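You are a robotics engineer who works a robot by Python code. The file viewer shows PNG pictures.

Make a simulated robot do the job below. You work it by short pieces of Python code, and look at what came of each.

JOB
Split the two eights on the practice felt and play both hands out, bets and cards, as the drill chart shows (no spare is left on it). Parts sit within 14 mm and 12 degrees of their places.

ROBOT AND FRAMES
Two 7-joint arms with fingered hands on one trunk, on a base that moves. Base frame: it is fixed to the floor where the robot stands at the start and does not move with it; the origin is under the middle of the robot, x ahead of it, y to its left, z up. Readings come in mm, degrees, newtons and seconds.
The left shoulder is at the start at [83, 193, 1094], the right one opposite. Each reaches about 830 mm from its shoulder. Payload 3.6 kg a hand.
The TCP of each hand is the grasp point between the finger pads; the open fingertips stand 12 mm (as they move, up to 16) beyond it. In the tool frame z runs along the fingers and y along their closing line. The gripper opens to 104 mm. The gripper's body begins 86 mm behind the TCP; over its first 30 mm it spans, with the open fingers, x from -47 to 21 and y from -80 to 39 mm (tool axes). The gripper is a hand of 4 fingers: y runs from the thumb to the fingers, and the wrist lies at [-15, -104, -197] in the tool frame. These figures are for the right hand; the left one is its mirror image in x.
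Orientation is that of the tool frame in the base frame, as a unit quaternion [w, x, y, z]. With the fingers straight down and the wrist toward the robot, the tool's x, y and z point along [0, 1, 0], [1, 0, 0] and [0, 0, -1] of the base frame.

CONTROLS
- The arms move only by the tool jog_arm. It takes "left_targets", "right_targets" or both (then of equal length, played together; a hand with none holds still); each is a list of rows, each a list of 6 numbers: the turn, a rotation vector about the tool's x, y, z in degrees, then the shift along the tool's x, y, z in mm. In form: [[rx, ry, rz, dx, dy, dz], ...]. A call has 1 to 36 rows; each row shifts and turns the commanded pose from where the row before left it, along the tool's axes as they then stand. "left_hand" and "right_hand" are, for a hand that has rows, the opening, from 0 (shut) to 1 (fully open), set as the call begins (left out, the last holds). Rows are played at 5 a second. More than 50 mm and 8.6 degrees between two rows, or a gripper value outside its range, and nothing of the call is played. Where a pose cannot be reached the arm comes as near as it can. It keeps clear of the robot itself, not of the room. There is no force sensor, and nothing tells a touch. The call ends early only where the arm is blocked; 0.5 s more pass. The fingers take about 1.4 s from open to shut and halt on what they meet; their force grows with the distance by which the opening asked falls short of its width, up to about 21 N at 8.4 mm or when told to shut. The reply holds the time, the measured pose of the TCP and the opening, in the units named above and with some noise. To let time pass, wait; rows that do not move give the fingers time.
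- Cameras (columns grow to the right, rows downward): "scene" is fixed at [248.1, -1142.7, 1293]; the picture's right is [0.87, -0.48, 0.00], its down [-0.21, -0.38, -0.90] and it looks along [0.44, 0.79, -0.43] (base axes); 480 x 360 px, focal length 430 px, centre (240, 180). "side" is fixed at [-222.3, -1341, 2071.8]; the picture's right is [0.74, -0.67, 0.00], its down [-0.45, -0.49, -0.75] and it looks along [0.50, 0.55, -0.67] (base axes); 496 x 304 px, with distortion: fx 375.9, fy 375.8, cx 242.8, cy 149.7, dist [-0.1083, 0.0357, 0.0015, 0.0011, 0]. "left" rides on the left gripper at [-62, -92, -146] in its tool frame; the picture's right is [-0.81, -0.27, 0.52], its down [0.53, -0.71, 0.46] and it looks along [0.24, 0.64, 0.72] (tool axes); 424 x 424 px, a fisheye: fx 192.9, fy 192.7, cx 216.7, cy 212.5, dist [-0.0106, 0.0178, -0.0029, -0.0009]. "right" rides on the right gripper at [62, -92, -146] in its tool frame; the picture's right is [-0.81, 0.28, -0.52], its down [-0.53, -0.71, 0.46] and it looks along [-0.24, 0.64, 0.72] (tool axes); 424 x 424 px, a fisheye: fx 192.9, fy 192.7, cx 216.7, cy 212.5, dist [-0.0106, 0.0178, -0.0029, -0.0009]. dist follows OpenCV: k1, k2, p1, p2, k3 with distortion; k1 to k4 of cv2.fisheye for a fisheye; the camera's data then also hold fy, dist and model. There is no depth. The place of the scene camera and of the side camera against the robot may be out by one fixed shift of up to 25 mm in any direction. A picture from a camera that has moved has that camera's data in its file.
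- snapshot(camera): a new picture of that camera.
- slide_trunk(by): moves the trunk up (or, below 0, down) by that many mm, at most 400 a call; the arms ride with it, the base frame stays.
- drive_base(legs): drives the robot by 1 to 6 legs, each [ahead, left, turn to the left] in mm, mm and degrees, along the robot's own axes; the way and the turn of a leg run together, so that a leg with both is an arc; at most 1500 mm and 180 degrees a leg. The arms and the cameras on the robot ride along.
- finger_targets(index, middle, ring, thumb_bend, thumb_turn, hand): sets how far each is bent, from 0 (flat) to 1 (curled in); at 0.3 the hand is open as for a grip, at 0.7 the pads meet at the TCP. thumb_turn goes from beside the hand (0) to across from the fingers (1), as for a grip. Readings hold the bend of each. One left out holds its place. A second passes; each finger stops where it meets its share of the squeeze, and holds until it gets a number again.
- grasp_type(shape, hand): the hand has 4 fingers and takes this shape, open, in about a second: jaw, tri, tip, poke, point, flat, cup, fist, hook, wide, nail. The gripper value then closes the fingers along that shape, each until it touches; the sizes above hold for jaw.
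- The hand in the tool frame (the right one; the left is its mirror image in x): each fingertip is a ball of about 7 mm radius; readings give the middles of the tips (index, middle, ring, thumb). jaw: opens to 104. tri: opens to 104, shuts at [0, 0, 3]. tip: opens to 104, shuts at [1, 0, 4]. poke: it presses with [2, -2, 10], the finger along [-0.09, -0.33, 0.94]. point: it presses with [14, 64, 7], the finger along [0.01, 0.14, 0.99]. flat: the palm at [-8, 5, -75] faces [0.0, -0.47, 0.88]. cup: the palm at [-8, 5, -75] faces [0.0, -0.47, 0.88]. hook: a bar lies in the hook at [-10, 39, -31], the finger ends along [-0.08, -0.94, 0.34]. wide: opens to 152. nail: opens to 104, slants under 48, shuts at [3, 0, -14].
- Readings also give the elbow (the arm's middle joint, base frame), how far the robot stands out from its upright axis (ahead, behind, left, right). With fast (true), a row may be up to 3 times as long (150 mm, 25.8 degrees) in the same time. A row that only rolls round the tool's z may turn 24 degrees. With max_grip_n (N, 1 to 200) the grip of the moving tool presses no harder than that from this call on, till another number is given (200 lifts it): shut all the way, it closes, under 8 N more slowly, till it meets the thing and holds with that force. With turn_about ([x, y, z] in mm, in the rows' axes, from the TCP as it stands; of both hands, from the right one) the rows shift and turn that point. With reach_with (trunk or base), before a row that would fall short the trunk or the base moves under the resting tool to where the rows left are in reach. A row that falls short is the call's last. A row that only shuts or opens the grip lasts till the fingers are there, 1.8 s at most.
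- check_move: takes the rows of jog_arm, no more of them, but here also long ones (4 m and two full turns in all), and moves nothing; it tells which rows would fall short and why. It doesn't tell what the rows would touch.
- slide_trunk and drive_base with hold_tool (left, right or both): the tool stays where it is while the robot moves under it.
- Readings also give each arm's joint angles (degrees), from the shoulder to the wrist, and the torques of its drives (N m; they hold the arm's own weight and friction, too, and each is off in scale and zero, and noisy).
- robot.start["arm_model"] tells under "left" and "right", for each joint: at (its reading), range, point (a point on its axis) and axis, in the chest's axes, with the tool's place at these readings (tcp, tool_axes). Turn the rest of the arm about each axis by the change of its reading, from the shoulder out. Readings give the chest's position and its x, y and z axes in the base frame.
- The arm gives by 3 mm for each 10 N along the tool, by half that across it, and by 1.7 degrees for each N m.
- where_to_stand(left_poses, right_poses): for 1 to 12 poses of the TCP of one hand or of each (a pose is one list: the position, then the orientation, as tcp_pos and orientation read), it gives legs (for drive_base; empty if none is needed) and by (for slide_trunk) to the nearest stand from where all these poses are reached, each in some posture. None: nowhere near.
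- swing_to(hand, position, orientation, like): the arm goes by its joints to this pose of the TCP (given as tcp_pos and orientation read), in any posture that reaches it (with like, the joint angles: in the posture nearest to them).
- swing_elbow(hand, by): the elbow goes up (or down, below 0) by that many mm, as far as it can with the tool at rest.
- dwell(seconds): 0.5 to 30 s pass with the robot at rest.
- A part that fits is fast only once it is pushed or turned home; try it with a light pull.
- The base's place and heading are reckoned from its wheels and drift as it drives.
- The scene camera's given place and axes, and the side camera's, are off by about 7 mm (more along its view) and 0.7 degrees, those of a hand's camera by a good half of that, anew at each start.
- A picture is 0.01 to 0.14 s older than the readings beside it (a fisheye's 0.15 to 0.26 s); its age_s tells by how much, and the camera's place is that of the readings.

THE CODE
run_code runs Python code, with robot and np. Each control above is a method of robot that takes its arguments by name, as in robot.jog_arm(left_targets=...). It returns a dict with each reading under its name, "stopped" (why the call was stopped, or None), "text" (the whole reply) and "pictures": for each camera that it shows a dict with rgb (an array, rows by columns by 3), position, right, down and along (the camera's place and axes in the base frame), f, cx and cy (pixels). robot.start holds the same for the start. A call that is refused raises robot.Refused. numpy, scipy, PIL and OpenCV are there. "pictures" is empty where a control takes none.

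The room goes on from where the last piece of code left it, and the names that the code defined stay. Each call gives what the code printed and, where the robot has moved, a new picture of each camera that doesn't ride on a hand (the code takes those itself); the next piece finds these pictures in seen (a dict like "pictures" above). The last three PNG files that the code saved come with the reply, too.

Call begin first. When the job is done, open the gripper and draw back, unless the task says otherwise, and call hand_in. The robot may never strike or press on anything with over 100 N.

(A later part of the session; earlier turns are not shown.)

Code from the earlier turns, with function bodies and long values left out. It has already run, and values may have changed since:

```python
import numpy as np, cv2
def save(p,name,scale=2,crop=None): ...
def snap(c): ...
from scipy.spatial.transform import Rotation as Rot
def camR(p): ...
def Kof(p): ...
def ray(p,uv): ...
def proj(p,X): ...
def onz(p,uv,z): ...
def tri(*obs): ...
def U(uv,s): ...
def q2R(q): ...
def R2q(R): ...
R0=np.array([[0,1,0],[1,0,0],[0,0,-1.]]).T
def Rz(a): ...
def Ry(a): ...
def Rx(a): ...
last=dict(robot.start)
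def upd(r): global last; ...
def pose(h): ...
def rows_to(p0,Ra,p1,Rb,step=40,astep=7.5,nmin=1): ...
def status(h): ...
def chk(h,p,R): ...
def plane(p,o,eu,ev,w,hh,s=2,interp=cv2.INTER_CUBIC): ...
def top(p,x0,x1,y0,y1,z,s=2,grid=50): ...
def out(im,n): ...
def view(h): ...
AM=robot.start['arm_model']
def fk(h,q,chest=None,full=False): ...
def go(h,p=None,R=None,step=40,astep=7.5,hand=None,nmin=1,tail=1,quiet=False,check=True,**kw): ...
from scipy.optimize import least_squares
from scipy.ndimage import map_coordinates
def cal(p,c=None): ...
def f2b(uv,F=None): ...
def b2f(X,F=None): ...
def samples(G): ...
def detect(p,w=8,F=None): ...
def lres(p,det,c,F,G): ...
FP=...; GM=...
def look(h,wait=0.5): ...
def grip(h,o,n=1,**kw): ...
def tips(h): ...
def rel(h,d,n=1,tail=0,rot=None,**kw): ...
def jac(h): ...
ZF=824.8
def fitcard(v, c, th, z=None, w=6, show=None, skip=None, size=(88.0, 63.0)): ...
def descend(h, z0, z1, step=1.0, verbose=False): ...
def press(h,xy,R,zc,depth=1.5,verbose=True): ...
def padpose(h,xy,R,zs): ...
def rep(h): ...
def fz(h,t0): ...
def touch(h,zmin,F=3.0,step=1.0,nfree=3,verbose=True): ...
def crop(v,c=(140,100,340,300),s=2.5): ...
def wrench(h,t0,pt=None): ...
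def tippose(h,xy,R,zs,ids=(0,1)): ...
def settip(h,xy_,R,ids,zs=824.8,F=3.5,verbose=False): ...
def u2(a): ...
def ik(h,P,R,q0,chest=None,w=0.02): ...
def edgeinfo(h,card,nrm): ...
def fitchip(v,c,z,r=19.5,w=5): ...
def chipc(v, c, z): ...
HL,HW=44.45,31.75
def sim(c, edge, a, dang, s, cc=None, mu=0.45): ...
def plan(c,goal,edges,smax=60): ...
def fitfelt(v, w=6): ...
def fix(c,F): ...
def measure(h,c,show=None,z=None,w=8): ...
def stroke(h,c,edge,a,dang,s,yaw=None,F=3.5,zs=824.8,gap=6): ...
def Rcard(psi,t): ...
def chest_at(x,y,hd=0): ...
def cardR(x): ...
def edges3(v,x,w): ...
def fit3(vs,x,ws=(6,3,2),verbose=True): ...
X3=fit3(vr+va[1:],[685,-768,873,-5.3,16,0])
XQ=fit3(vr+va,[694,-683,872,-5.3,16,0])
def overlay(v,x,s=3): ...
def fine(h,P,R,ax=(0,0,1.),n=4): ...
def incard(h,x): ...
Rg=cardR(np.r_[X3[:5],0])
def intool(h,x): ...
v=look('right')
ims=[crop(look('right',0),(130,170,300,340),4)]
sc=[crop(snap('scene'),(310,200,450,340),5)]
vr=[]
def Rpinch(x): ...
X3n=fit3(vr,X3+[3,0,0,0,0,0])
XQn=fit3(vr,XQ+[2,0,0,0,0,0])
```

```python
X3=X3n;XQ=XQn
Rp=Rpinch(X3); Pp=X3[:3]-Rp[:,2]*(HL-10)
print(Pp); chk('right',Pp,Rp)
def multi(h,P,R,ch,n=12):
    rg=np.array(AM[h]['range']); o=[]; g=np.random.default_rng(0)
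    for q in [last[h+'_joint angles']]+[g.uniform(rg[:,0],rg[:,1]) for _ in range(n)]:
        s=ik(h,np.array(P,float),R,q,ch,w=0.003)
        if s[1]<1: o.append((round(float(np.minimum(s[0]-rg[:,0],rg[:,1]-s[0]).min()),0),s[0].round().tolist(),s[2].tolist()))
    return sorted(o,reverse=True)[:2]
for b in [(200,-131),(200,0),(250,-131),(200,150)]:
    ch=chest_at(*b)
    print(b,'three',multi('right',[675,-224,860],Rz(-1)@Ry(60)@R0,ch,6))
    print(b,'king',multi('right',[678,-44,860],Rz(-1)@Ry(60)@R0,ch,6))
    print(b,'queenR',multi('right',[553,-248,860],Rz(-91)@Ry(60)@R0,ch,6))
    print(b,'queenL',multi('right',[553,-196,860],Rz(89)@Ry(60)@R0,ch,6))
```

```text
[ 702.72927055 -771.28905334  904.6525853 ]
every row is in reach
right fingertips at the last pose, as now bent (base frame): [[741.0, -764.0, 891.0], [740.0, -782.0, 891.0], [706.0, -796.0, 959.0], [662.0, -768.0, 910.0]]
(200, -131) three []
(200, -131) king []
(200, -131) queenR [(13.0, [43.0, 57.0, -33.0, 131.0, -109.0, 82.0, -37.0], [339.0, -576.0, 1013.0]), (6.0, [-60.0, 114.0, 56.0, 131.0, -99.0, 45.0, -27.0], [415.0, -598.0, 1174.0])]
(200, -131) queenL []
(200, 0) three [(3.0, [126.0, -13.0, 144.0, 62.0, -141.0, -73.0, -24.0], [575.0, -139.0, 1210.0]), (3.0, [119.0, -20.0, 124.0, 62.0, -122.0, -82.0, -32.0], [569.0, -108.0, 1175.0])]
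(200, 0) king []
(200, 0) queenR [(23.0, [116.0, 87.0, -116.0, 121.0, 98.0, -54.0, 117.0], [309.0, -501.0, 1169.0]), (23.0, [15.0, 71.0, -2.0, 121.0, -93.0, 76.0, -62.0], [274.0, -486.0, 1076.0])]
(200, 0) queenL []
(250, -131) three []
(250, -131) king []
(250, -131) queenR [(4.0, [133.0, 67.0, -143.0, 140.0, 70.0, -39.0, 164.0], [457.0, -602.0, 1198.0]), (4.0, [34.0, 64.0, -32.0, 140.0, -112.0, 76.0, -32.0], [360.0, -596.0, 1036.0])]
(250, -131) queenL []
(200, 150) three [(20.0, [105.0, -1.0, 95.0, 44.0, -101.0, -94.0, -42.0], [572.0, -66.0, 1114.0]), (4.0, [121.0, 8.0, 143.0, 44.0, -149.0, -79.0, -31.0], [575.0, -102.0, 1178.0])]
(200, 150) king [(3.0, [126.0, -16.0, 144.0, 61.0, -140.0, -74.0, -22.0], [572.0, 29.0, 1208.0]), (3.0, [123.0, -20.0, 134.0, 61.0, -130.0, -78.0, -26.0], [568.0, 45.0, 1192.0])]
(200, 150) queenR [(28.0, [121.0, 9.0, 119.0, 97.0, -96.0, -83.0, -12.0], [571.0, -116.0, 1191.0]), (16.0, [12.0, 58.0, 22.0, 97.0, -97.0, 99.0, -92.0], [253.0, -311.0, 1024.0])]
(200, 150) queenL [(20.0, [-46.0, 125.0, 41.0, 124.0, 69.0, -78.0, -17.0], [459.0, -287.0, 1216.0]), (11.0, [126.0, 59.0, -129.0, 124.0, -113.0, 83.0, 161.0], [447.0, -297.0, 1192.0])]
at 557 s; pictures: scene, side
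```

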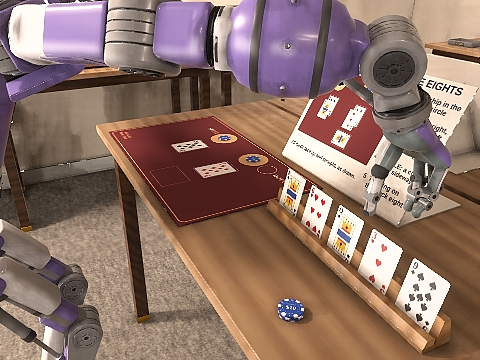

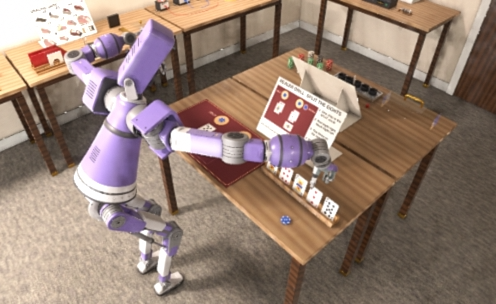

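```python
def margin(h,q):
    rg=np.array(AM[h]['range']); return float(np.minimum(q-rg[:,0],rg[:,1]-q).min())
def ikm(h,P,R,q0,ch):
    rg=np.array(AM[h]['range']); lo,hi=rg[:,0],rg[:,1]
    def f(q):
        p,Rm=fk(h,q,ch); m=np.minimum(q-lo,hi-q); return np.r_[p-P,Rot.from_matrix(Rm@R.T).as_rotvec(degrees=True)*3,np.clip(25-m,0,None)*.03,(q-q0)*.001]
    s=least_squares(f,np.clip(q0,lo+1,hi-1),bounds=(lo,hi),max_nfev=60); return s.x.round(),round(float(np.linalg.norm(s.fun[:6])),1),round(margin(h,s.x)),fk(h,s.x,ch,True)[2][3].round()
qa=np.array([-40,120,54,60,110,-90,-10.])
for b in [(200,-131,0),(250,-131,0),(250,0,0),(250,100,0),(250,200,0),(200,100,0),(220,-131,30),(220,-50,30),(220,50,30),(220,-131,50),(220,0,50)]:
    print(b,ikm('right',np.array([675,-224,860]),Rz(-1)@Ry(60)@R0,qa,chest_at(*b)),ikm('right',np.array([675,-224,860]),Rz(-1)@Ry(50)@R0,qa,chest_at(*b))[1:3])
```

```text
(200, -131, 0) (array([-66., 147.,  73.,  81., 106., -77.,  48.]), 40.5, 0, array([ 543., -469., 1159.])) (23.3, 0)
(250, -131, 0) (array([-66., 147.,  72.,  87., 107., -79.,  53.]), 20.3, 0, array([ 593., -469., 1158.])) (4.6, 0)
(250, 0, 0) (array([-55., 143.,  50.,  80., 118., -76.,  31.]), 0.0, 4, array([ 579., -363., 1200.])) (0.0, 10)
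(250, 100, 0) (array([-52., 136.,  42.,  73., 120., -77.,  17.]), 0.0, 11, array([ 555., -294., 1205.])) (0.0, 18)
(250, 200, 0) (array([-53., 134.,  35.,  58., 126., -79.,  -2.]), 0.0, 13, array([ 547., -203., 1197.])) (0.0, 21)
(200, 100, 0) (array([-59., 145.,  46.,  53., 124., -83.,   8.]), 0.0, 2, array([ 535., -253., 1180.])) (0.0, 10)
(220, -131, 30) (array([-41., 117.,  34.,  97., 118., -68.,  47.]), 0.0, 25, array([ 642., -421., 1218.])) (0.0, 25)
(220, -50, 30) (array([-41., 102.,  39.,  96., 109., -77.,  40.]), 0.0, 25, array([ 598., -400., 1192.])) (0.0, 25)
(220, 50, 30) (array([-41.,  89.,  44.,  89., 101., -86.,  27.]), 0.0, 25, array([ 549., -341., 1169.])) (0.0, 25)
(220, -131, 50) (array([-41.,  73.,  49., 106.,  97., -87.,  51.]), 0.0, 25, array([ 606., -443., 1139.])) (0.0, 25)
(220, 0, 50) (array([-45.,  58.,  59.,  97.,  90., -96.,  29.]), 0.0, 19, array([ 536., -352., 1124.])) (0.0, 21)
at 557 s; pictures: none, as the robot has not moved
```

```python
upd(robot.grasp_type(shape='tip',hand='right')); grip('right',0.25)
up=cardR(X3)[:,0]; Pp=X3[:3]+up*(HL-10); Rp=Rz(X3[3])@Ry(X3[4]-2)@R0
go('right',Pp+up*40,Rp); fine('right',Pp+up*4,Rp,ax=up); rel('right',-up*4); print(incard('right',X3))
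sc=[crop(snap('scene'),(330,180,450,340),4)]; ims=[crop(look('right',0),(130,190,300,360),4)]
grip('right',0,max_grip_n=6); upd(robot.dwell(seconds=0.5)); print(last['right_opening'],last['right_fingertips'])
sc.append(crop(snap('scene'),(330,180,450,340),4)); ims.append(crop(look('right',0),(130,190,300,360),4))
rel('right',up*6,n=3); sc.append(crop(snap('scene'),(330,180,450,340),4))
out(np.hstack(ims),'a.png'); out(np.hstack(sc),'b.png')
```

```text
right at [ 710.  -768.7  941.8] err [-1.4  2.7 -1.9] [ 0.05 -0.3  -0.01] open 27.4 q [-52.3, 114.9, 55.4, 34.5, 129.0, -57.5, -36.2] elb [421.6, -594.3, 1191.5]
fine err was [ 1.4 -2.2  0.9] [-0.34  0.12 -0.06] now [704.5, -771.4, 907.9]
[[33.2, -1.3, 19.5], [82.7, 8.7, -4.3], [31.9, -0.3, -19.5]]
0.0 [[2.7, 2.8, 3.9], [-8.5, -4.8, -52.4], [-24.6, -6.8, -59.8], [0.1, -8.0, 3.2]]
at 569 s; pictures: scene, side, a.png, b.png
```

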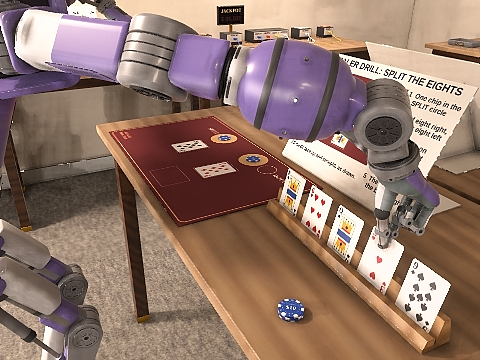

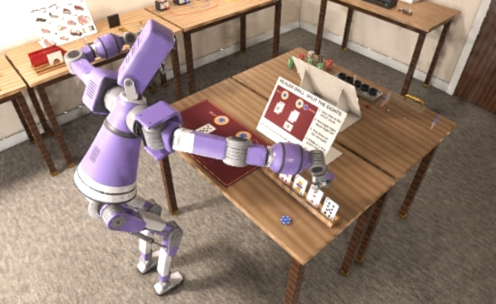

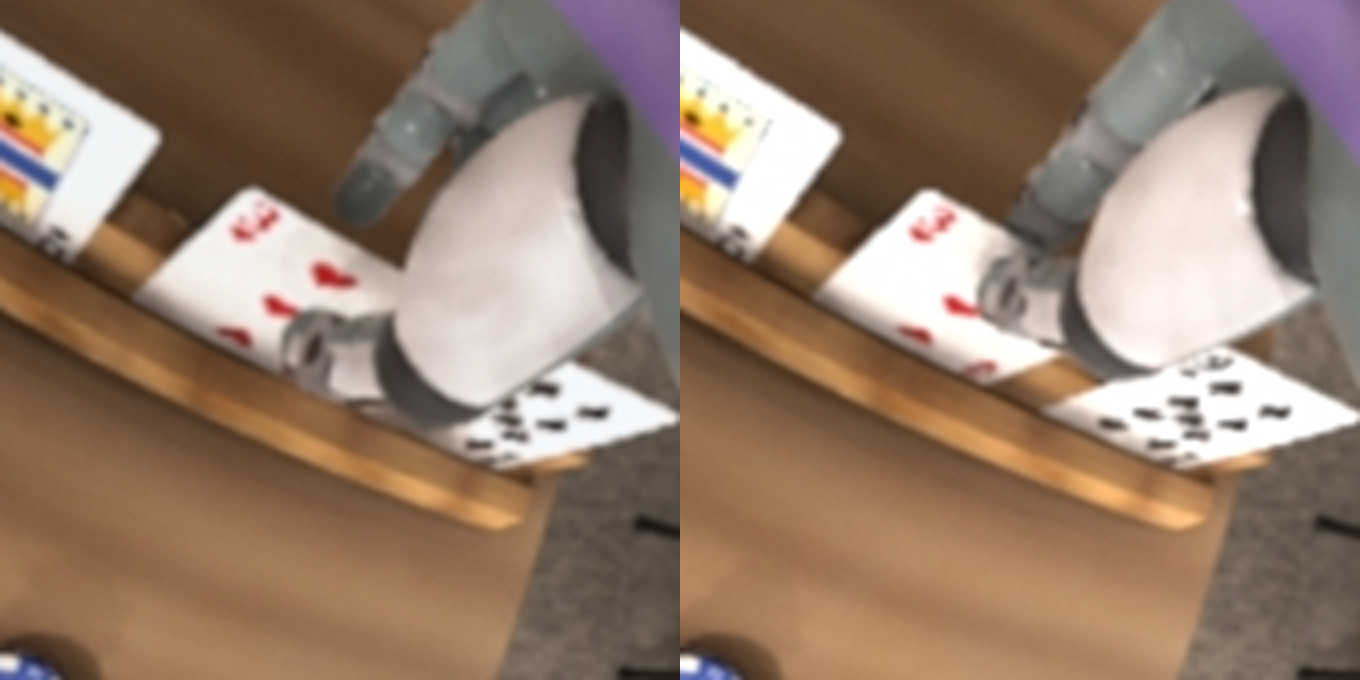

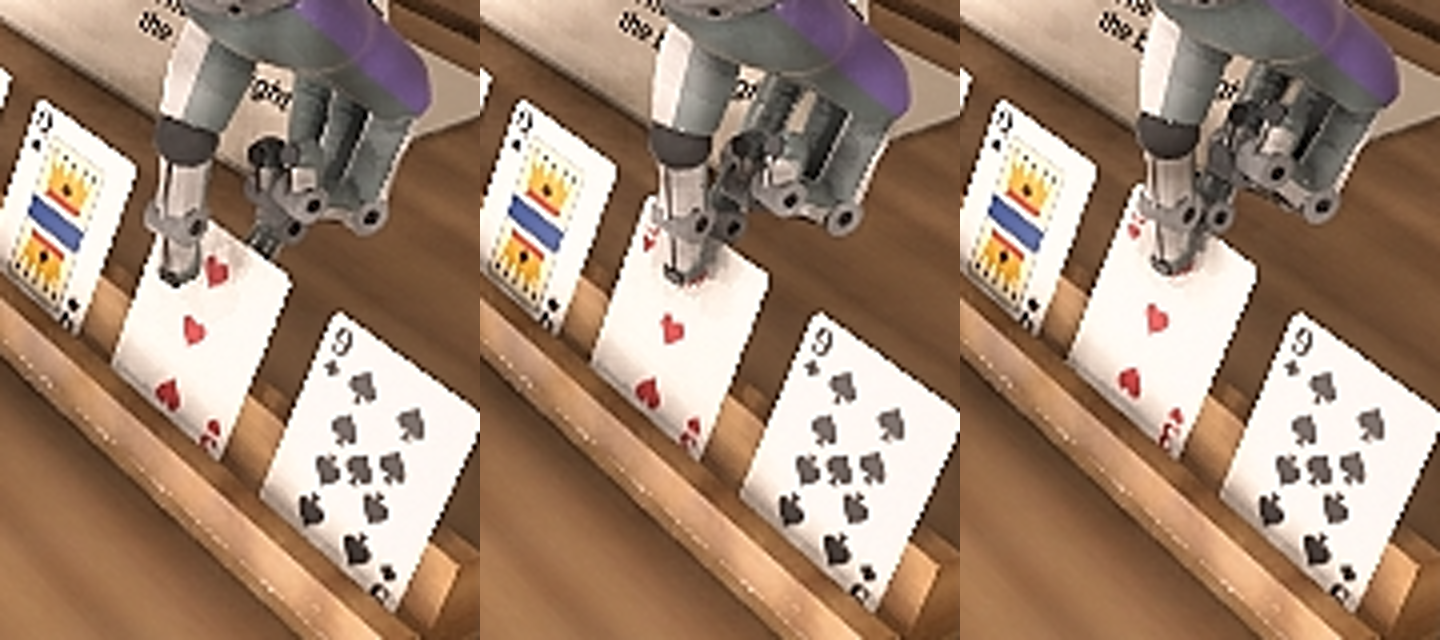

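```python
rel('right',up*18,n=6); sc=[crop(snap('scene'),(330,160,450,320),4)]; ims=[crop(look('right',0),(130,190,300,360),4)]
rel('right',[-20,10,30],n=5); upd(robot.dwell(seconds=2)); sc.append(crop(snap('scene'),(330,160,450,320),4)); ims.append(crop(look('right',0),(130,190,300,360),4))
print(last['right_opening'],last['right_fingertips'])
out(np.hstack(ims),'a.png'); out(np.hstack(sc),'b.png')
```

```text
0.0 [[2.7, 2.8, 3.9], [-8.9, -1.4, -58.9], [-25.3, -4.1, -66.2], [1.0, -8.5, 1.9]]
at 573 s; pictures: scene, side, a.png, b.png
```

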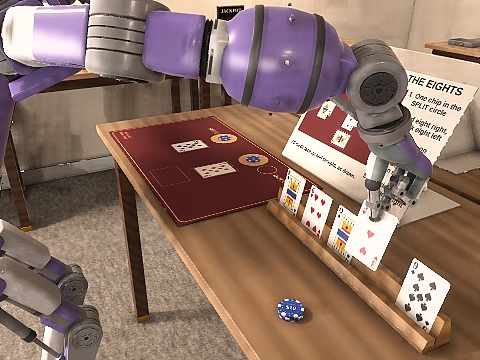

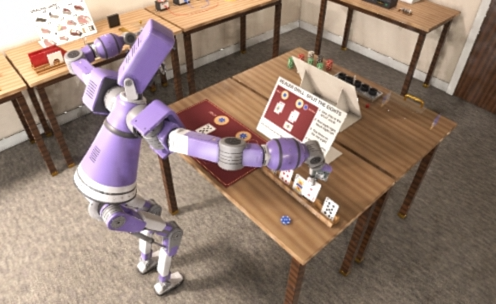

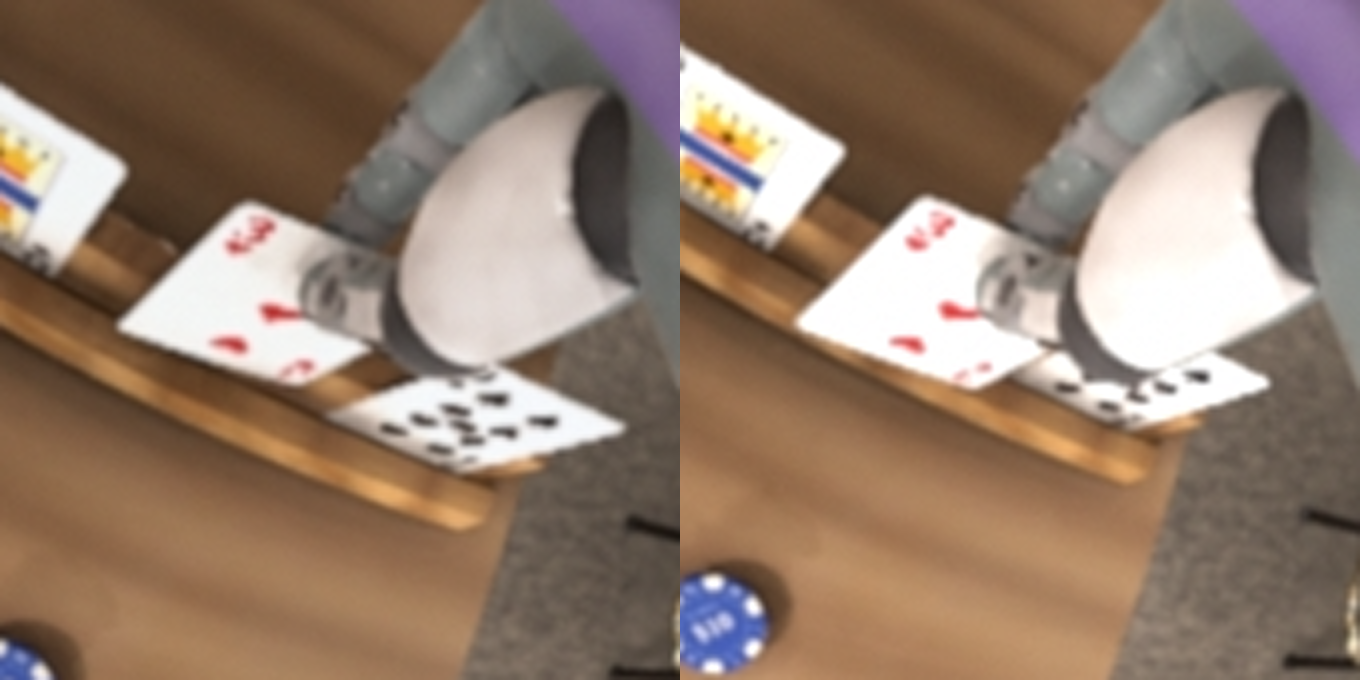

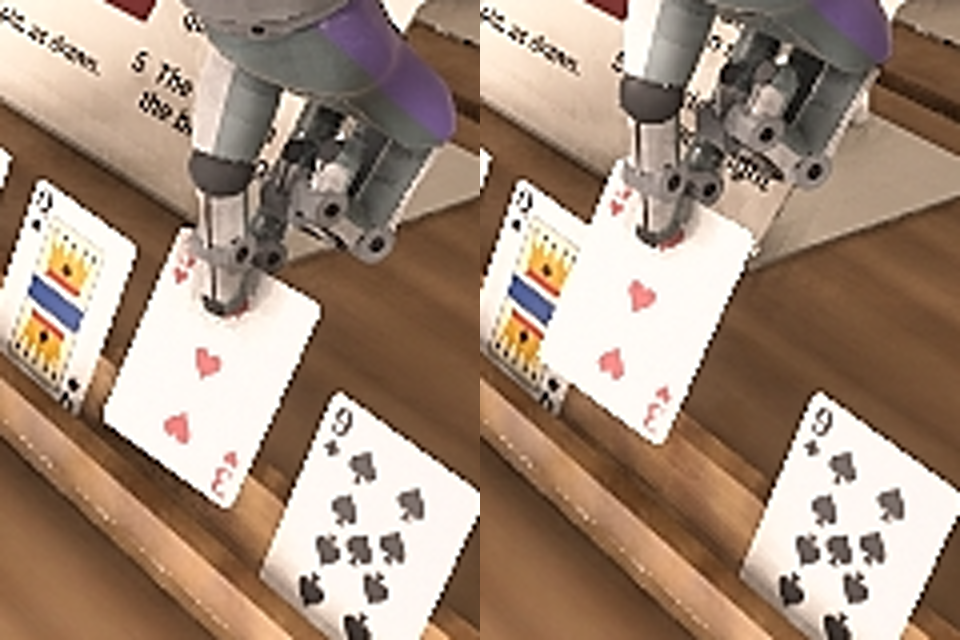

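```python
go('right',[660,-730,1040],Rp,step=25)
go('right',[560,-600,1040],Rz(-10)@Ry(15)@R0,step=25)
def edgesT(v,c,Rm,w,thr=165):
    up,rt=Rm[:,0],Rm[:,1]; im=v['rgb'].astype(float); o=[]
    L_=[(sg*up,sg*up*HL+rt*t) for sg in(-1,1) for t in np.arange(-26,27,4)]+[(sg*rt,sg*rt*HW+up*t) for sg in(-1,1) for t in np.arange(-38,40,4)]
    for n,p in L_:
        m0,m1=proj(v,[c+p,c+p+n]); tt=np.cross(n,Rm[:,2]); mt=proj(v,c+p+tt)[0]-m0; mt/=np.linalg.norm(mt); mn=np.array([-mt[1],mt[0]]); mn*=np.sign(mn@(m1-m0))
        s=np.arange(-w-3,w+3.01,.25); m=m0+s[:,None]*mn
        col=np.stack([map_coordinates(im[...,ch],[m[:,1],m[:,0]],order=3) for ch in range(3)],-1)
        g=col[:,2]; d=g[:-8]-g[8:]; j=np.argmax(d)+4
        if j<11 or j>len(s)-12: continue
        ci,co=col[j-10],col[j+10]
        if not(ci.min()>thr and co[2]<115 and co[0]>1.3*co[2] and d.max()>35): continue
        lv=(g[j-10]+g[j+10])/2; jj=j-10+np.argmax(g[j-10:j+11]<lv); f=(g[jj-1]-lv)/(g[jj-1]-g[jj]+1e-9)
        o.append((Rm.T@p,m[jj-1]+(m[jj]-m[jj-1])*f,mn))
    return o
RN=np.array([[0,0,-1],[-1,0,0],[0,1,0.]]).T   # nominal card axes (up,right,back) in the tool frame
def inhand(v,x0=None,ws=(7,4,2),thr=150):
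    x=np.array([0,-4,34,8,0,0.]) if x0 is None else np.array(x0,float)
    p,Rt=v['tcp'],v['Rt']; pin=np.array([1.2,-2.2,3.])
    def W(y): return p+Rt@y[:3],Rt@Rot.from_rotvec(y[3:6],degrees=True).as_matrix()@RN
    for w in ws:
        d=edgesT(v,*W(x),w,thr)
        def rs(y):
            c,Rm=W(y); P=np.array([e[0] for e in d])@Rm.T+c
            return np.r_[((proj(v,P)-np.array([e[1] for e in d]))*np.array([e[2] for e in d])).sum(1)+0.35,((p+Rt@pin-c)@Rm[:,2])*.7]
        so=least_squares(rs,x,loss='soft_l1',f_scale=.4); x=so.x
    c,Rm=W(x); print('in hand',x.round(1),len(d),np.median(abs(so.fun)).round(2),'pinch in card',((p+Rt@pin-c)@Rm).round(1))
    return x,c,Rm
def ovl(v,c,Rm,s=4,hw=330):
    im=cv2.resize(v['rgb'],None,fx=s,fy=s,interpolation=cv2.INTER_CUBIC)
    C_=[(HL,-HW),(HL,HW),(-HL,HW),(-HL,-HW),(HL,-HW)]
    P=np.vstack([np.linspace(C_[i],C_[i+1],12) for i in range(4)]); m=(proj(v,c+P@Rm[:,:2].T)+.5)*s-.5
    for u in m: cv2.circle(im,(int(round(u[0])),int(round(u[1]))),2,(0,255,0),-1)
    k=m.mean(0).astype(int); im=np.pad(im,((hw,hw),(hw,hw),(0,0))); return im[k[1]:k[1]+2*hw,k[0]:k[0]+2*hw]
v=look('right'); IH,c,Rm=inhand(v); out(ovl(v,c,Rm),'a.png')
```

```text
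right at [ 658.7 -727.4 1038.7] err [-1.3  2.6 -1.3] [-0.11 -0.3   0.  ] open 0.0 q [-18.8, 97.2, 52.3, 68.3, 98.3, -71.4, -13.0] elb [322.1, -628.2, 1214.3]
right at [ 560.3 -601.6 1040.9] err [ 0.3 -1.6  0.9] [-0.14  0.18  0.12] open 0.0 q [-10.7, 76.3, 61.2, 113.0, 80.4, -94.8, 19.6] elb [246.4, -632.6, 1138.7]
in hand [ 1.  -6.1 34.5  7.7  0.8 -8.2] 47 0.04 pinch in card [31.7 -0.4 -0.3]
at 577 s; pictures: scene, side, a.png
```

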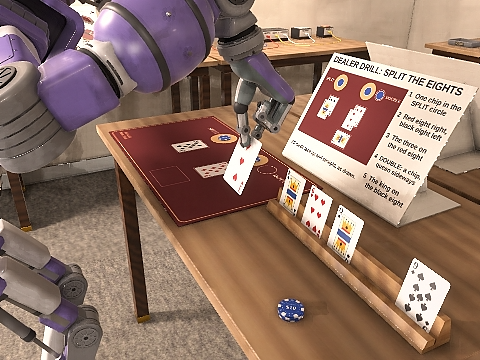

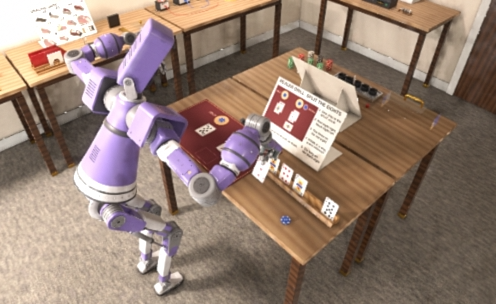

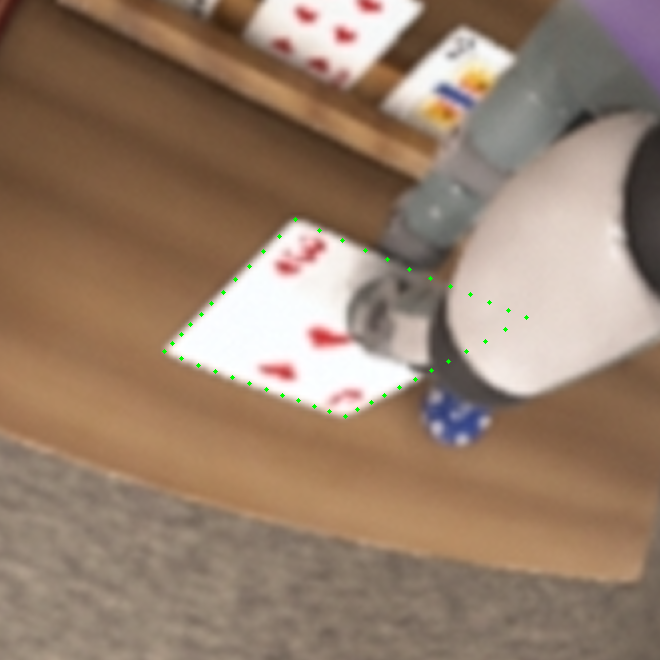

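```python
FP0=FP.copy()
def w0(X):  # from the old frame (before driving) to the present one
    X=np.array(X,float); return np.r_[f2b(b2f(X[:2],FP0))[0,:2],X[2]]
def laypose(IH,cf,yaw,alpha,zlow):
    # cf: centre of the card when flat; the free edge stays where it will lie, at height zlow
    Rc_=Rcard(yaw,90-alpha); Rt=Rc_@(Rot.from_rotvec(IH[3:6],degrees=True).as_matrix()@RN).T
    edge=np.r_[np.array(cf[:2])-u2(yaw)*HL,zlow]; c=edge+Rc_[:,0]*HL
    return c-Rt@IH[:3],Rt
U3=GM[2:4]+[-24,17.5]; UK=GM[0:2]+[-24,17.5]
for b in [(210,0,30),(210,40,30),(200,0,35)]:
    for Uc in (U3,UK):
        P,Rt=laypose(IH,f2b(Uc)[0],FP[2],25,825.3); print(b,P.round(),ikm('right',P,Rt,qa,chest_at(*b)))
for pt in ([0,41,-28],[-10,46,-30],[-28,42,-36],[0,30,-8],[-20,41,-80],[0,3,4]):
    print(pt,(P+Rt@np.array(pt))[2].round(1))
r=upd(robot.drive_base(legs=[[5,140,0],[0,0,30]])); print(r['text'][:0],last['robot x, y, heading'],last['stands out']); status('right')
v=look('right'); out(top(v,450,900,-500,200,ZF,2),'t.png')
```

```text
(210, 0, 30) [ 675. -225.  858.] (array([-41.,  98.,  40.,  95., 100., -82.,  43.]), 0.0, 25, array([ 572., -366., 1188.]))
(210, 0, 30) [678. -46. 858.] (array([-46., 128.,  38.,  94., 117., -68.,  60.]), 0.0, 19, array([ 657., -235., 1226.]))
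(210, 40, 30) [ 675. -225.  858.] (array([-41.,  93.,  42.,  92.,  97., -85.,  38.]), 0.0, 25, array([ 552., -343., 1178.]))
(210, 40, 30) [678. -46. 858.] (array([-42., 123.,  33.,  95., 116., -68.,  56.]), 0.0, 24, array([ 645., -223., 1230.]))
(200, 0, 35) [ 675. -225.  858.] (array([-41.,  89.,  44.,  94.,  96., -86.,  42.]), 0.0, 25, array([ 560., -363., 1172.]))
(200, 0, 35) [678. -46. 858.] (array([-41., 122.,  32.,  95., 118., -67.,  59.]), 0.0, 25, array([ 654., -229., 1230.]))
[0, 41, -28] 838.7
[-10, 46, -30] 836.9
[-28, 42, -36] 845.9
[0, 30, -8] 837.1
[-20, 41, -80] 869.4
[0, 3, 4] 853.0
 [207.1, 13.5, 30.3] [491.0, 260.0, 596.0, 572.0]
right t 580.6 tcp [ 753.9 -211.3 1040.8] z [-0.245 -0.089 -0.966] y [ 0.903  0.341 -0.26 ] open 0.0 q [-10.6, 76.2, 61.2, 112.8, 80.7, -94.6, 19.4] elb [501.3, -397.3, 1136.4]
at 581 s; pictures: scene, side, t.png
```

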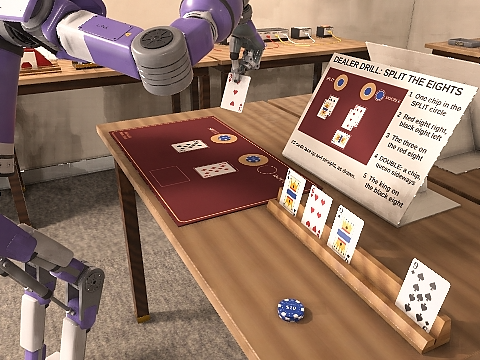

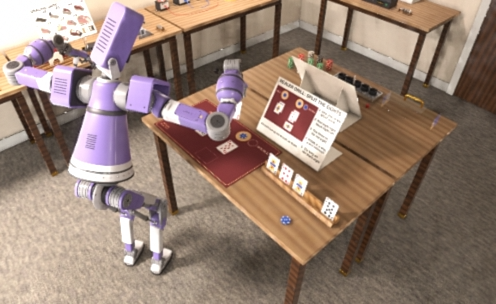

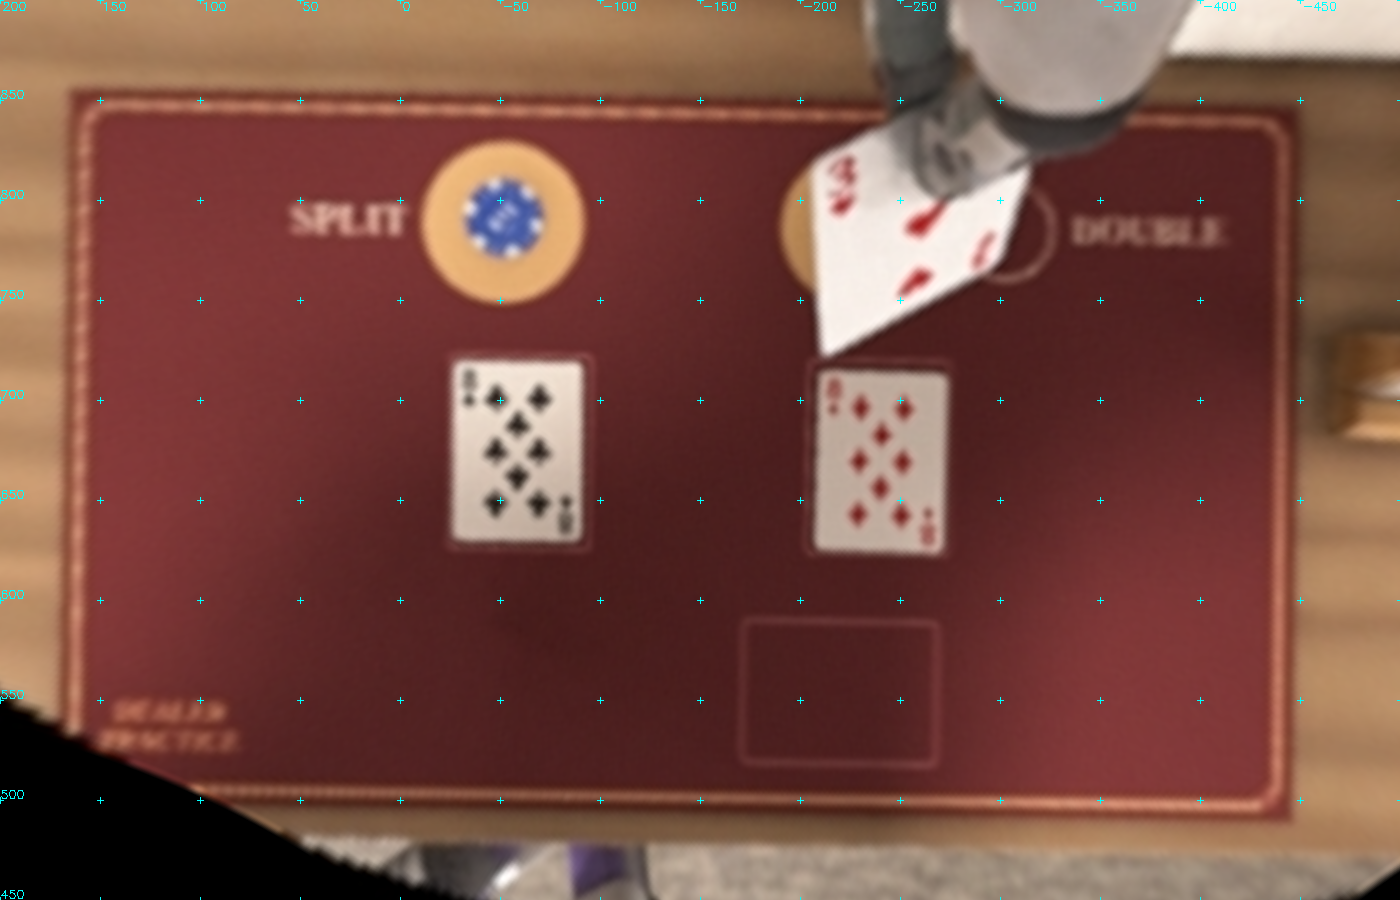

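```python
P,Rt=laypose(IH,f2b(U3)[0],FP[2],25,825.3)
go('right',[720,-225,980],Rz(0)@Ry(35)@R0,step=25,astep=5)
v1=look('right'); F1,n1=fitfelt(v1); print(F1-FP,n1)
go('right',P+[0,0,40],Rt,step=20,astep=5)
v=look('right'); F,nn=fitfelt(v); print(F-FP,nn)
IH,c,Rm=inhand(v,IH); save(v,'a.png',2); save(snap('scene'),'b.png',6,(160,90,310,210))
```

```text
right at [ 722.  -227.3  979.5] err [ 2.  -2.3 -0.5] [-0.1  -0.03 -0.05] open 0.0 q [-15.5, 79.6, 52.3, 106.2, 83.8, -99.6, 38.1] elb [506.6, -394.3, 1145.1]
[0.79025992 4.0642781  0.04972149 0.        ] 28
right at [ 672.4 -225.2  898.6] err [-2.6  0.2  0.9] [0.04 0.07 0.09] open 0.0 q [-25.6, 92.3, 34.6, 96.4, 97.6, -92.0, 42.6] elb [548.5, -368.6, 1182.2]
[1.2904878  1.92721018 0.04461173 0.        ] 27
in hand [-0.9 -6.  33.   7.8  1.  -8.7] 43 0.05 pinch in card [30.2 -2.3  0.1]
at 585 s; pictures: scene, side, a.png, b.png
```

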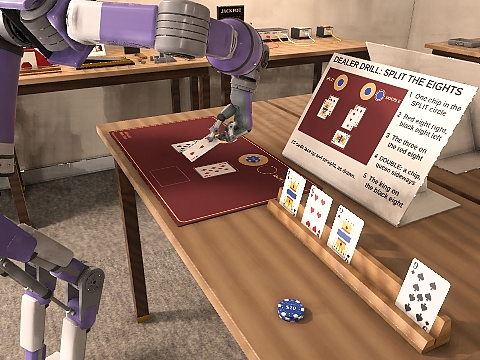

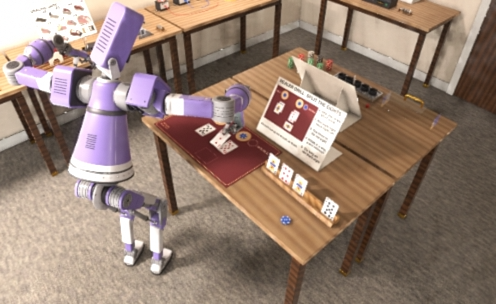

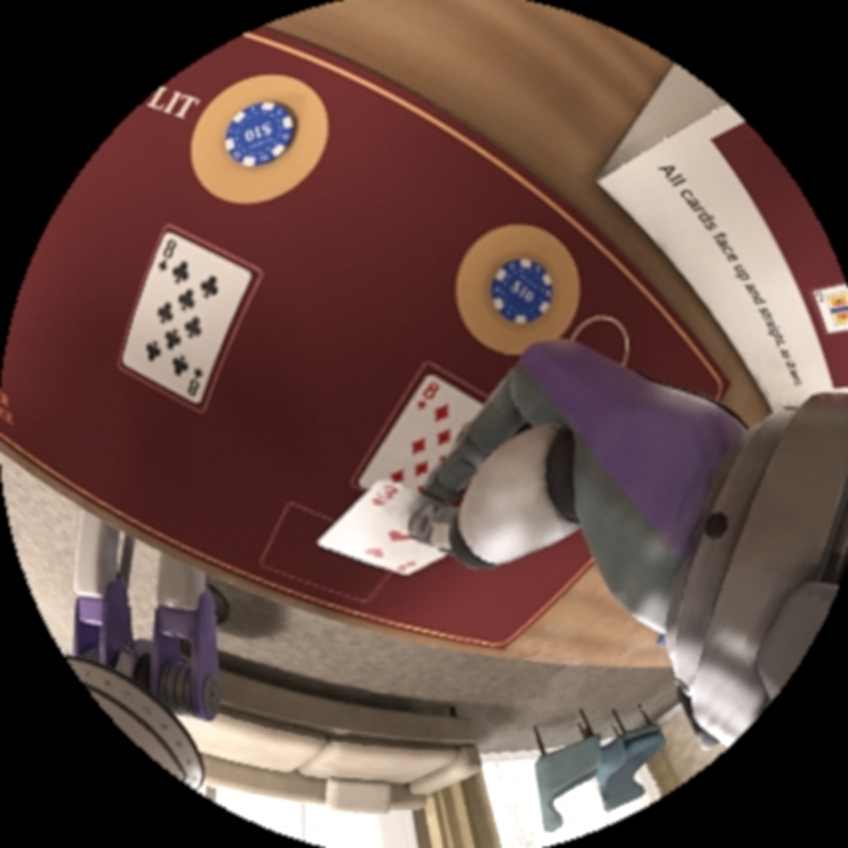

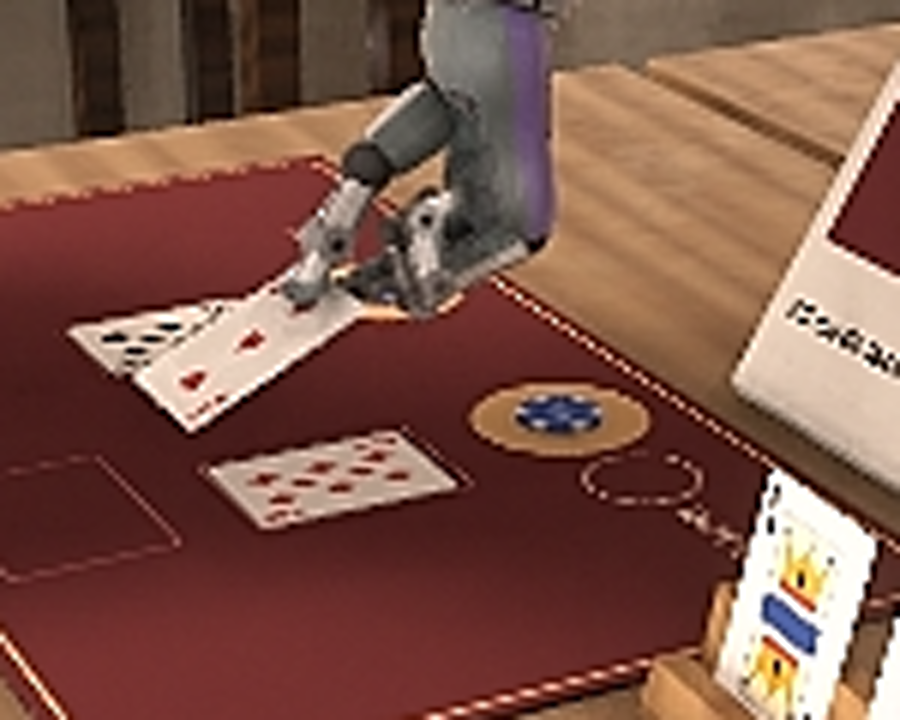

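```python
def laycorr(v,F,c,Rm,Uc,yawrel,alpha,zlow):
    # rigid move that takes the seen card to the wanted pose, all in this picture's frame
    yaw=F[2]+yawrel; Rw=Rcard(yaw,90-alpha); edge=np.r_[f2b(Uc,F)[0,:2]-u2(yaw)*HL,zlow]; cw=edge+Rw[:,0]*HL
    dR=Rw@Rm.T; print('free edge now',(c-Rm[:,0]*HL).round(1),'wanted',edge.round(1),'turn',Rot.from_matrix(dR).as_rotvec(degrees=True).round(1))
    return cw+dR@(v['tcp']-c),dR@v['Rt']
P,Rt=laycorr(v,F,c,Rm,U3,0,27,833); go('right',P,Rt,step=8)
v=look('right'); F,nn=fitfelt(v); print(F-FP,nn); IH,c,Rm=inhand(v,IH)
P,Rt=laycorr(v,F,c,Rm,U3,0,27,825.3); go('right',P,Rt,step=3)
v=look('right'); F,nn=fitfelt(v); IH2,c,Rm=inhand(v,IH); laycorr(v,F,c,Rm,U3,0,27,825.3)
ims=[crop(v,(110,160,290,320),4)]; sc=[crop(snap('scene'),(175,120,275,190),7)]
grip('right',0.11); upd(robot.dwell(seconds=0.5)); print(last['right_opening'],tips('right').round(1))
v=look('right'); ims.append(crop(v,(110,160,290,320),4)); sc.append(crop(snap('scene'),(175,120,275,190),7))
out(np.hstack(ims),'a.png'); out(np.hstack(sc),'b.png')
```

```text
free edge now [ 601.3 -224.4  867.5] wanted [ 603.7 -221.3  833. ] turn [-0.8 -2.1 -0.1]
right at [ 673.6 -220.5  867.2] err [-0.3  1.1  0.3] [ 0.12 -0.06  0.17] open 0.0 q [-29.4, 95.0, 31.4, 96.7, 97.0, -83.3, 44.2] elb [560.0, -365.9, 1184.7]
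[1.73505326 1.94775513 0.00438891 0.        ] 29
in hand [ 0.2 -5.5 32.3  7.4  0.9 -9.2] 45 0.04 pinch in card [29.5 -1.2 -0.3]
free edge now [ 604.7 -219.4  833. ] wanted [ 604.2 -221.2  825.3] turn [-0.3  0.5 -0.6]
right at [ 673.  -220.9  859.4] err [-0.5  1.7  0.2] [-0.22  0.27 -0.11] open 0.0 q [-30.9, 96.5, 30.5, 95.5, 98.3, -81.5, 44.1] elb [563.6, -359.5, 1189.7]
in hand [ 0.4 -5.7 31.2  7.9  0.4 -8.7] 46 0.07 pinch in card [28.4 -0.8 -0.3]
free edge now [ 604.2 -219.6  826.9] wanted [ 604.7 -220.8  825.3] turn [ 0.7 -0.7 -0.3]
12.9 [[ 676.8 -222.   846.8]
 [ 709.2 -228.1  890.8]
 [ 712.5 -244.1  900.3]
 [ 663.  -218.9  869.9]]
at 591 s; pictures: scene, side, a.png, b.png
```

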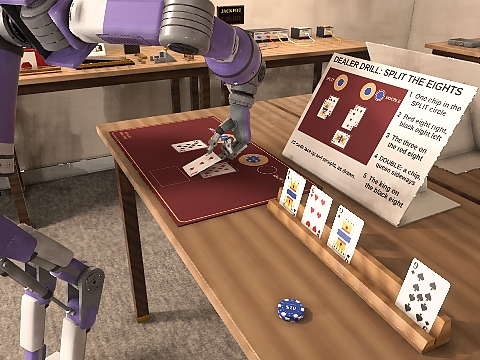

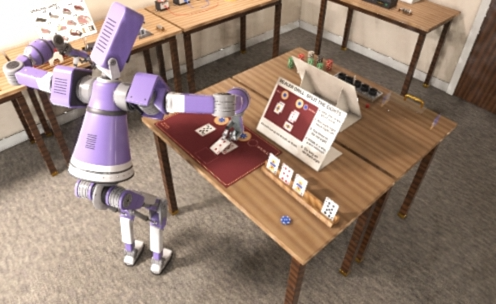

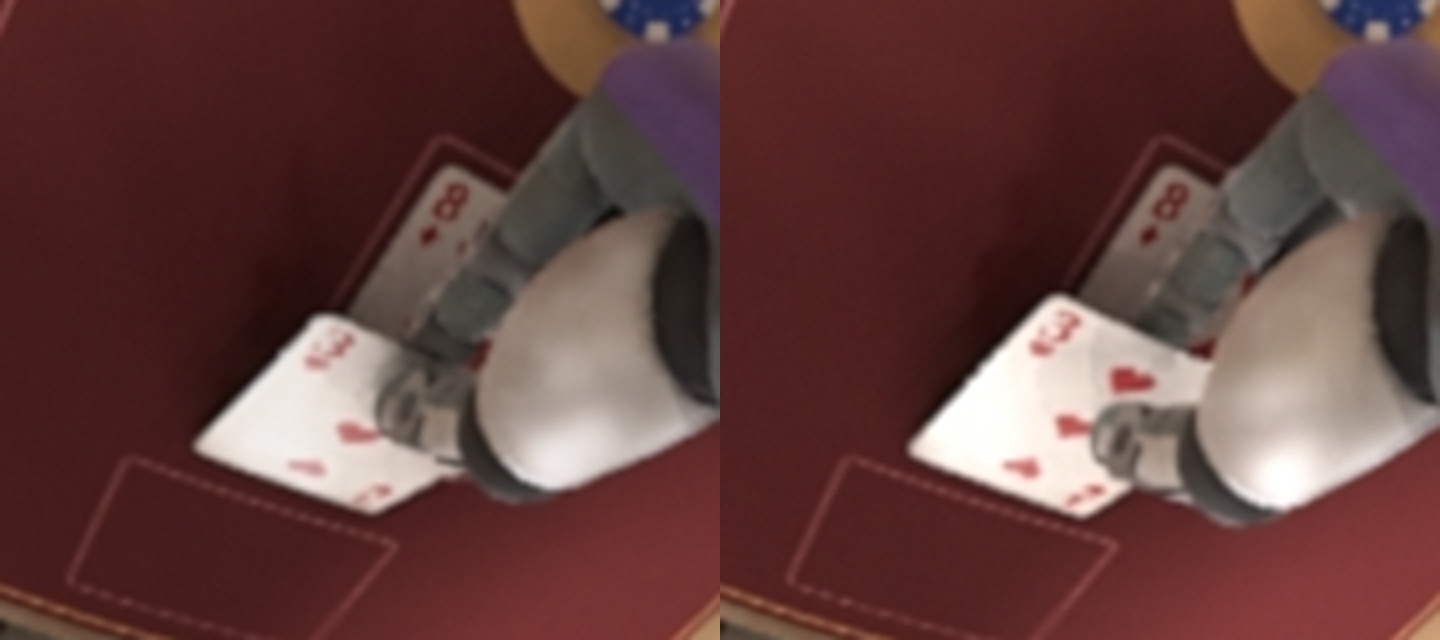

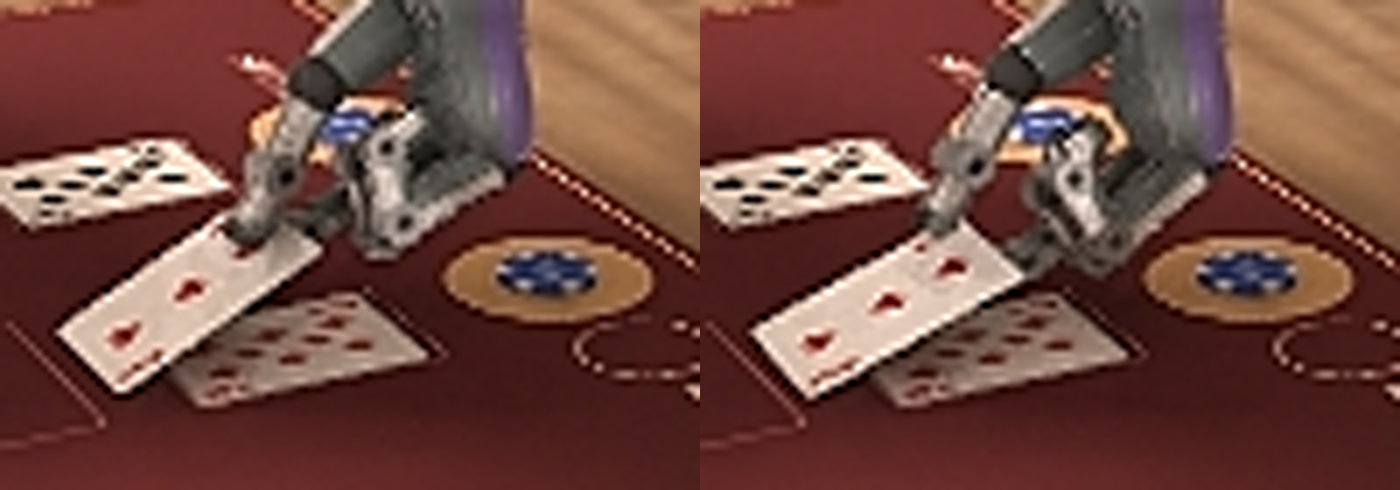

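```python
def tipmove(h,d,dR,n):
    # move the index tip by d (base frame) while the hand turns by dR about it
    p,Rm=pose(h); t=np.array(last[h+'_fingertips'][0]); T0=p+Rm@t; rv=Rot.from_matrix(dR).as_rotvec(); rows=[]; pa,Ra=p,Rm
    for i in range(1,n+1):
        s=i/n; Rb=Rot.from_rotvec(rv*s).as_matrix()@Rm; dd=np.array(d)*[s,s,s**1.5]; pb=T0+dd-Rb@t
        rows+=rows_to(pa,Ra,pb,Rb); pa,Ra=pb,Rb
    c=robot.check_move(**{h+'_targets':rows}); assert c['text'].startswith('every'),c['text']
    return upd(robot.jog_arm(**{h+'_targets':rows}))
def pitchof(h): return np.degrees(np.arccos(-pose(h)[1][2,2]))
print(pitchof('right'))
ax=np.r_[u2(FP[2]+90),0]; fw=np.r_[u2(FP[2]),0]
tipmove('right',fw*4.5+[0,0,837-tips('right')[0,2]],Rot.from_rotvec(-ax*(pitchof('right')-30),degrees=True).as_matrix(),14)
print(pitchof('right'),tips('right').round(1))
v=look('right'); ims=[crop(v,(110,160,290,320),4)]; sc=[crop(snap('scene'),(175,120,275,190),7)]
out(np.hstack(ims),'a.png'); out(np.hstack(sc),'b.png'); out(top(v,540,760,-330,-110,ZF,3),'t.png')
```

```text
55.761144619963936
29.996859575853485 [[ 681.4 -223.7  834.7]
 [ 691.3 -229.3  888.4]
 [ 690.1 -245.2  898.5]
 [ 658.9 -220.3  849.4]]
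at 595 s; pictures: scene, side, a.png, b.png, t.png
```

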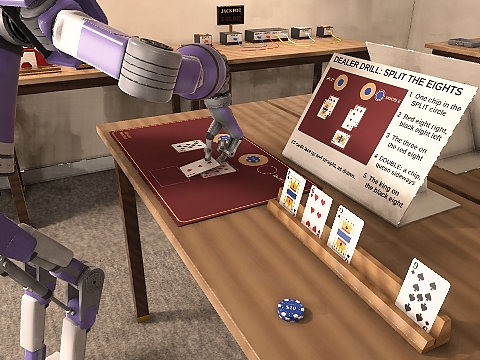

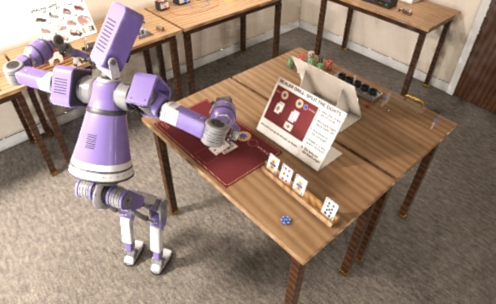

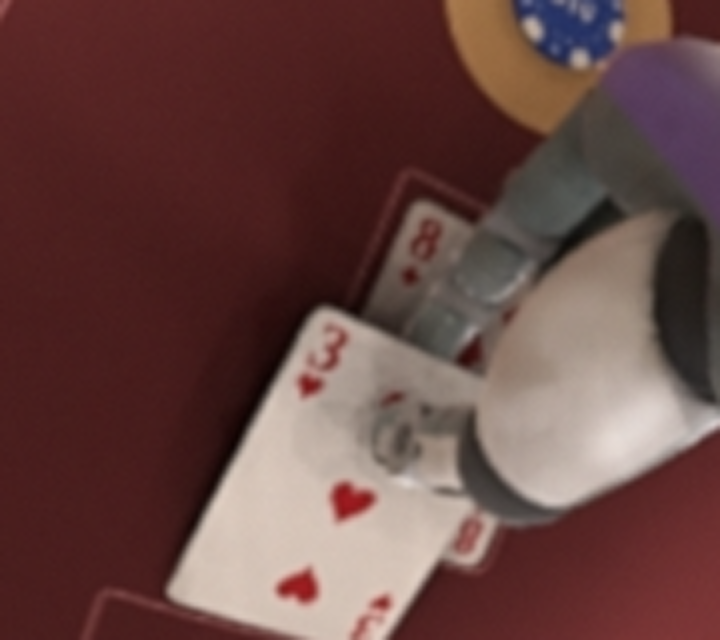

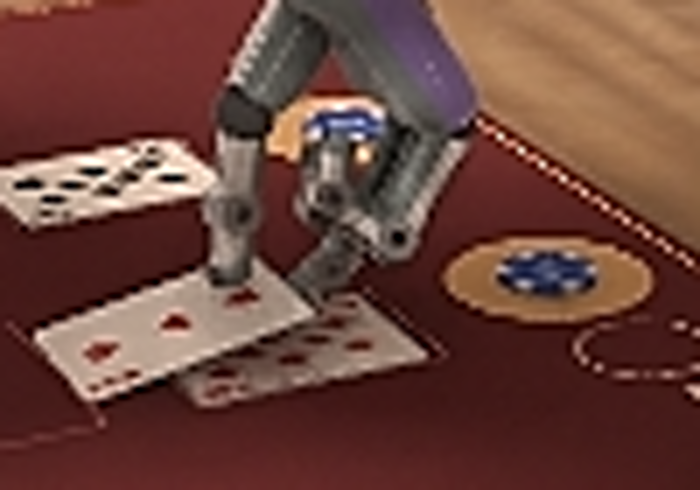

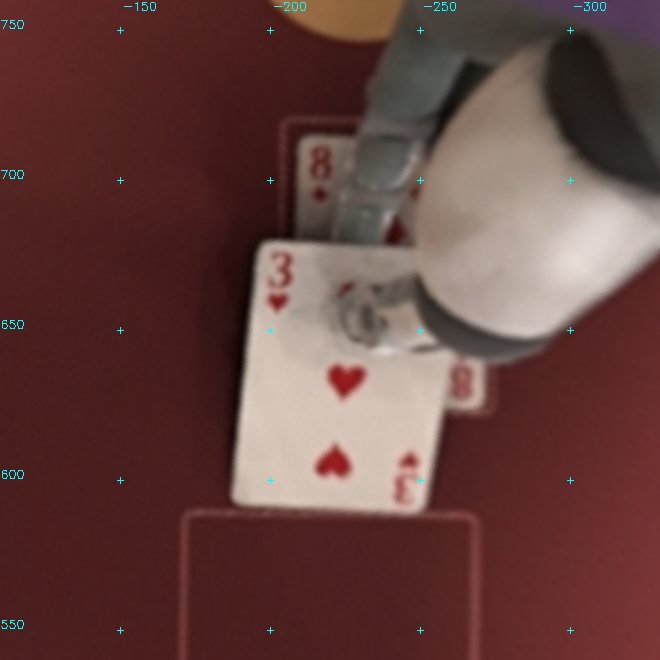

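```python
rel('right',fw*22+[0,0,1]); upd(robot.dwell(seconds=0.5))
rel('right',[5,0,30],n=2)
go('right',[690,-270,900],Rz(0)@Ry(10)@R0,quiet=True)
Fs=[]
for d in ([0,0,0],[-5,5,0],[0,-8,3]):
    rel('right',d); v=look('right'); F,nn=fitfelt(v,w=8); Fs.append(F); print(F-FP,nn)
FP=np.mean(Fs,0); print(FP-FP0)
def goalof(Uc,yaw=0): return np.r_[f2b(Uc)[0,:2],FP[2]+yaw]
G3=goalof(U3);GR=goalof(GM[2:4]);GB=goalof(GM[0:2]);GK=goalof(UK)
C3=measure('right',G3+[-14,0,0],'t.png',w=7); print('three',C3-G3)
```

```text
[1.13048336 2.76741638 0.24774081 0.        ] 25
[0.49134045 2.81124919 0.2018705  0.        ] 23
[ 1.27987389  2.78181675 -0.01122661  0.        ] 26
[0.96723257 2.78682744 0.14612823 0.        ]
card [ 635.8 -220.7   -2.9] size [89.7 64.2] n [ 6 18 26 10] med res 0.07
three [-12.42595924   0.44901938  -1.94794207]
at 602 s; pictures: scene, side, t.png
```

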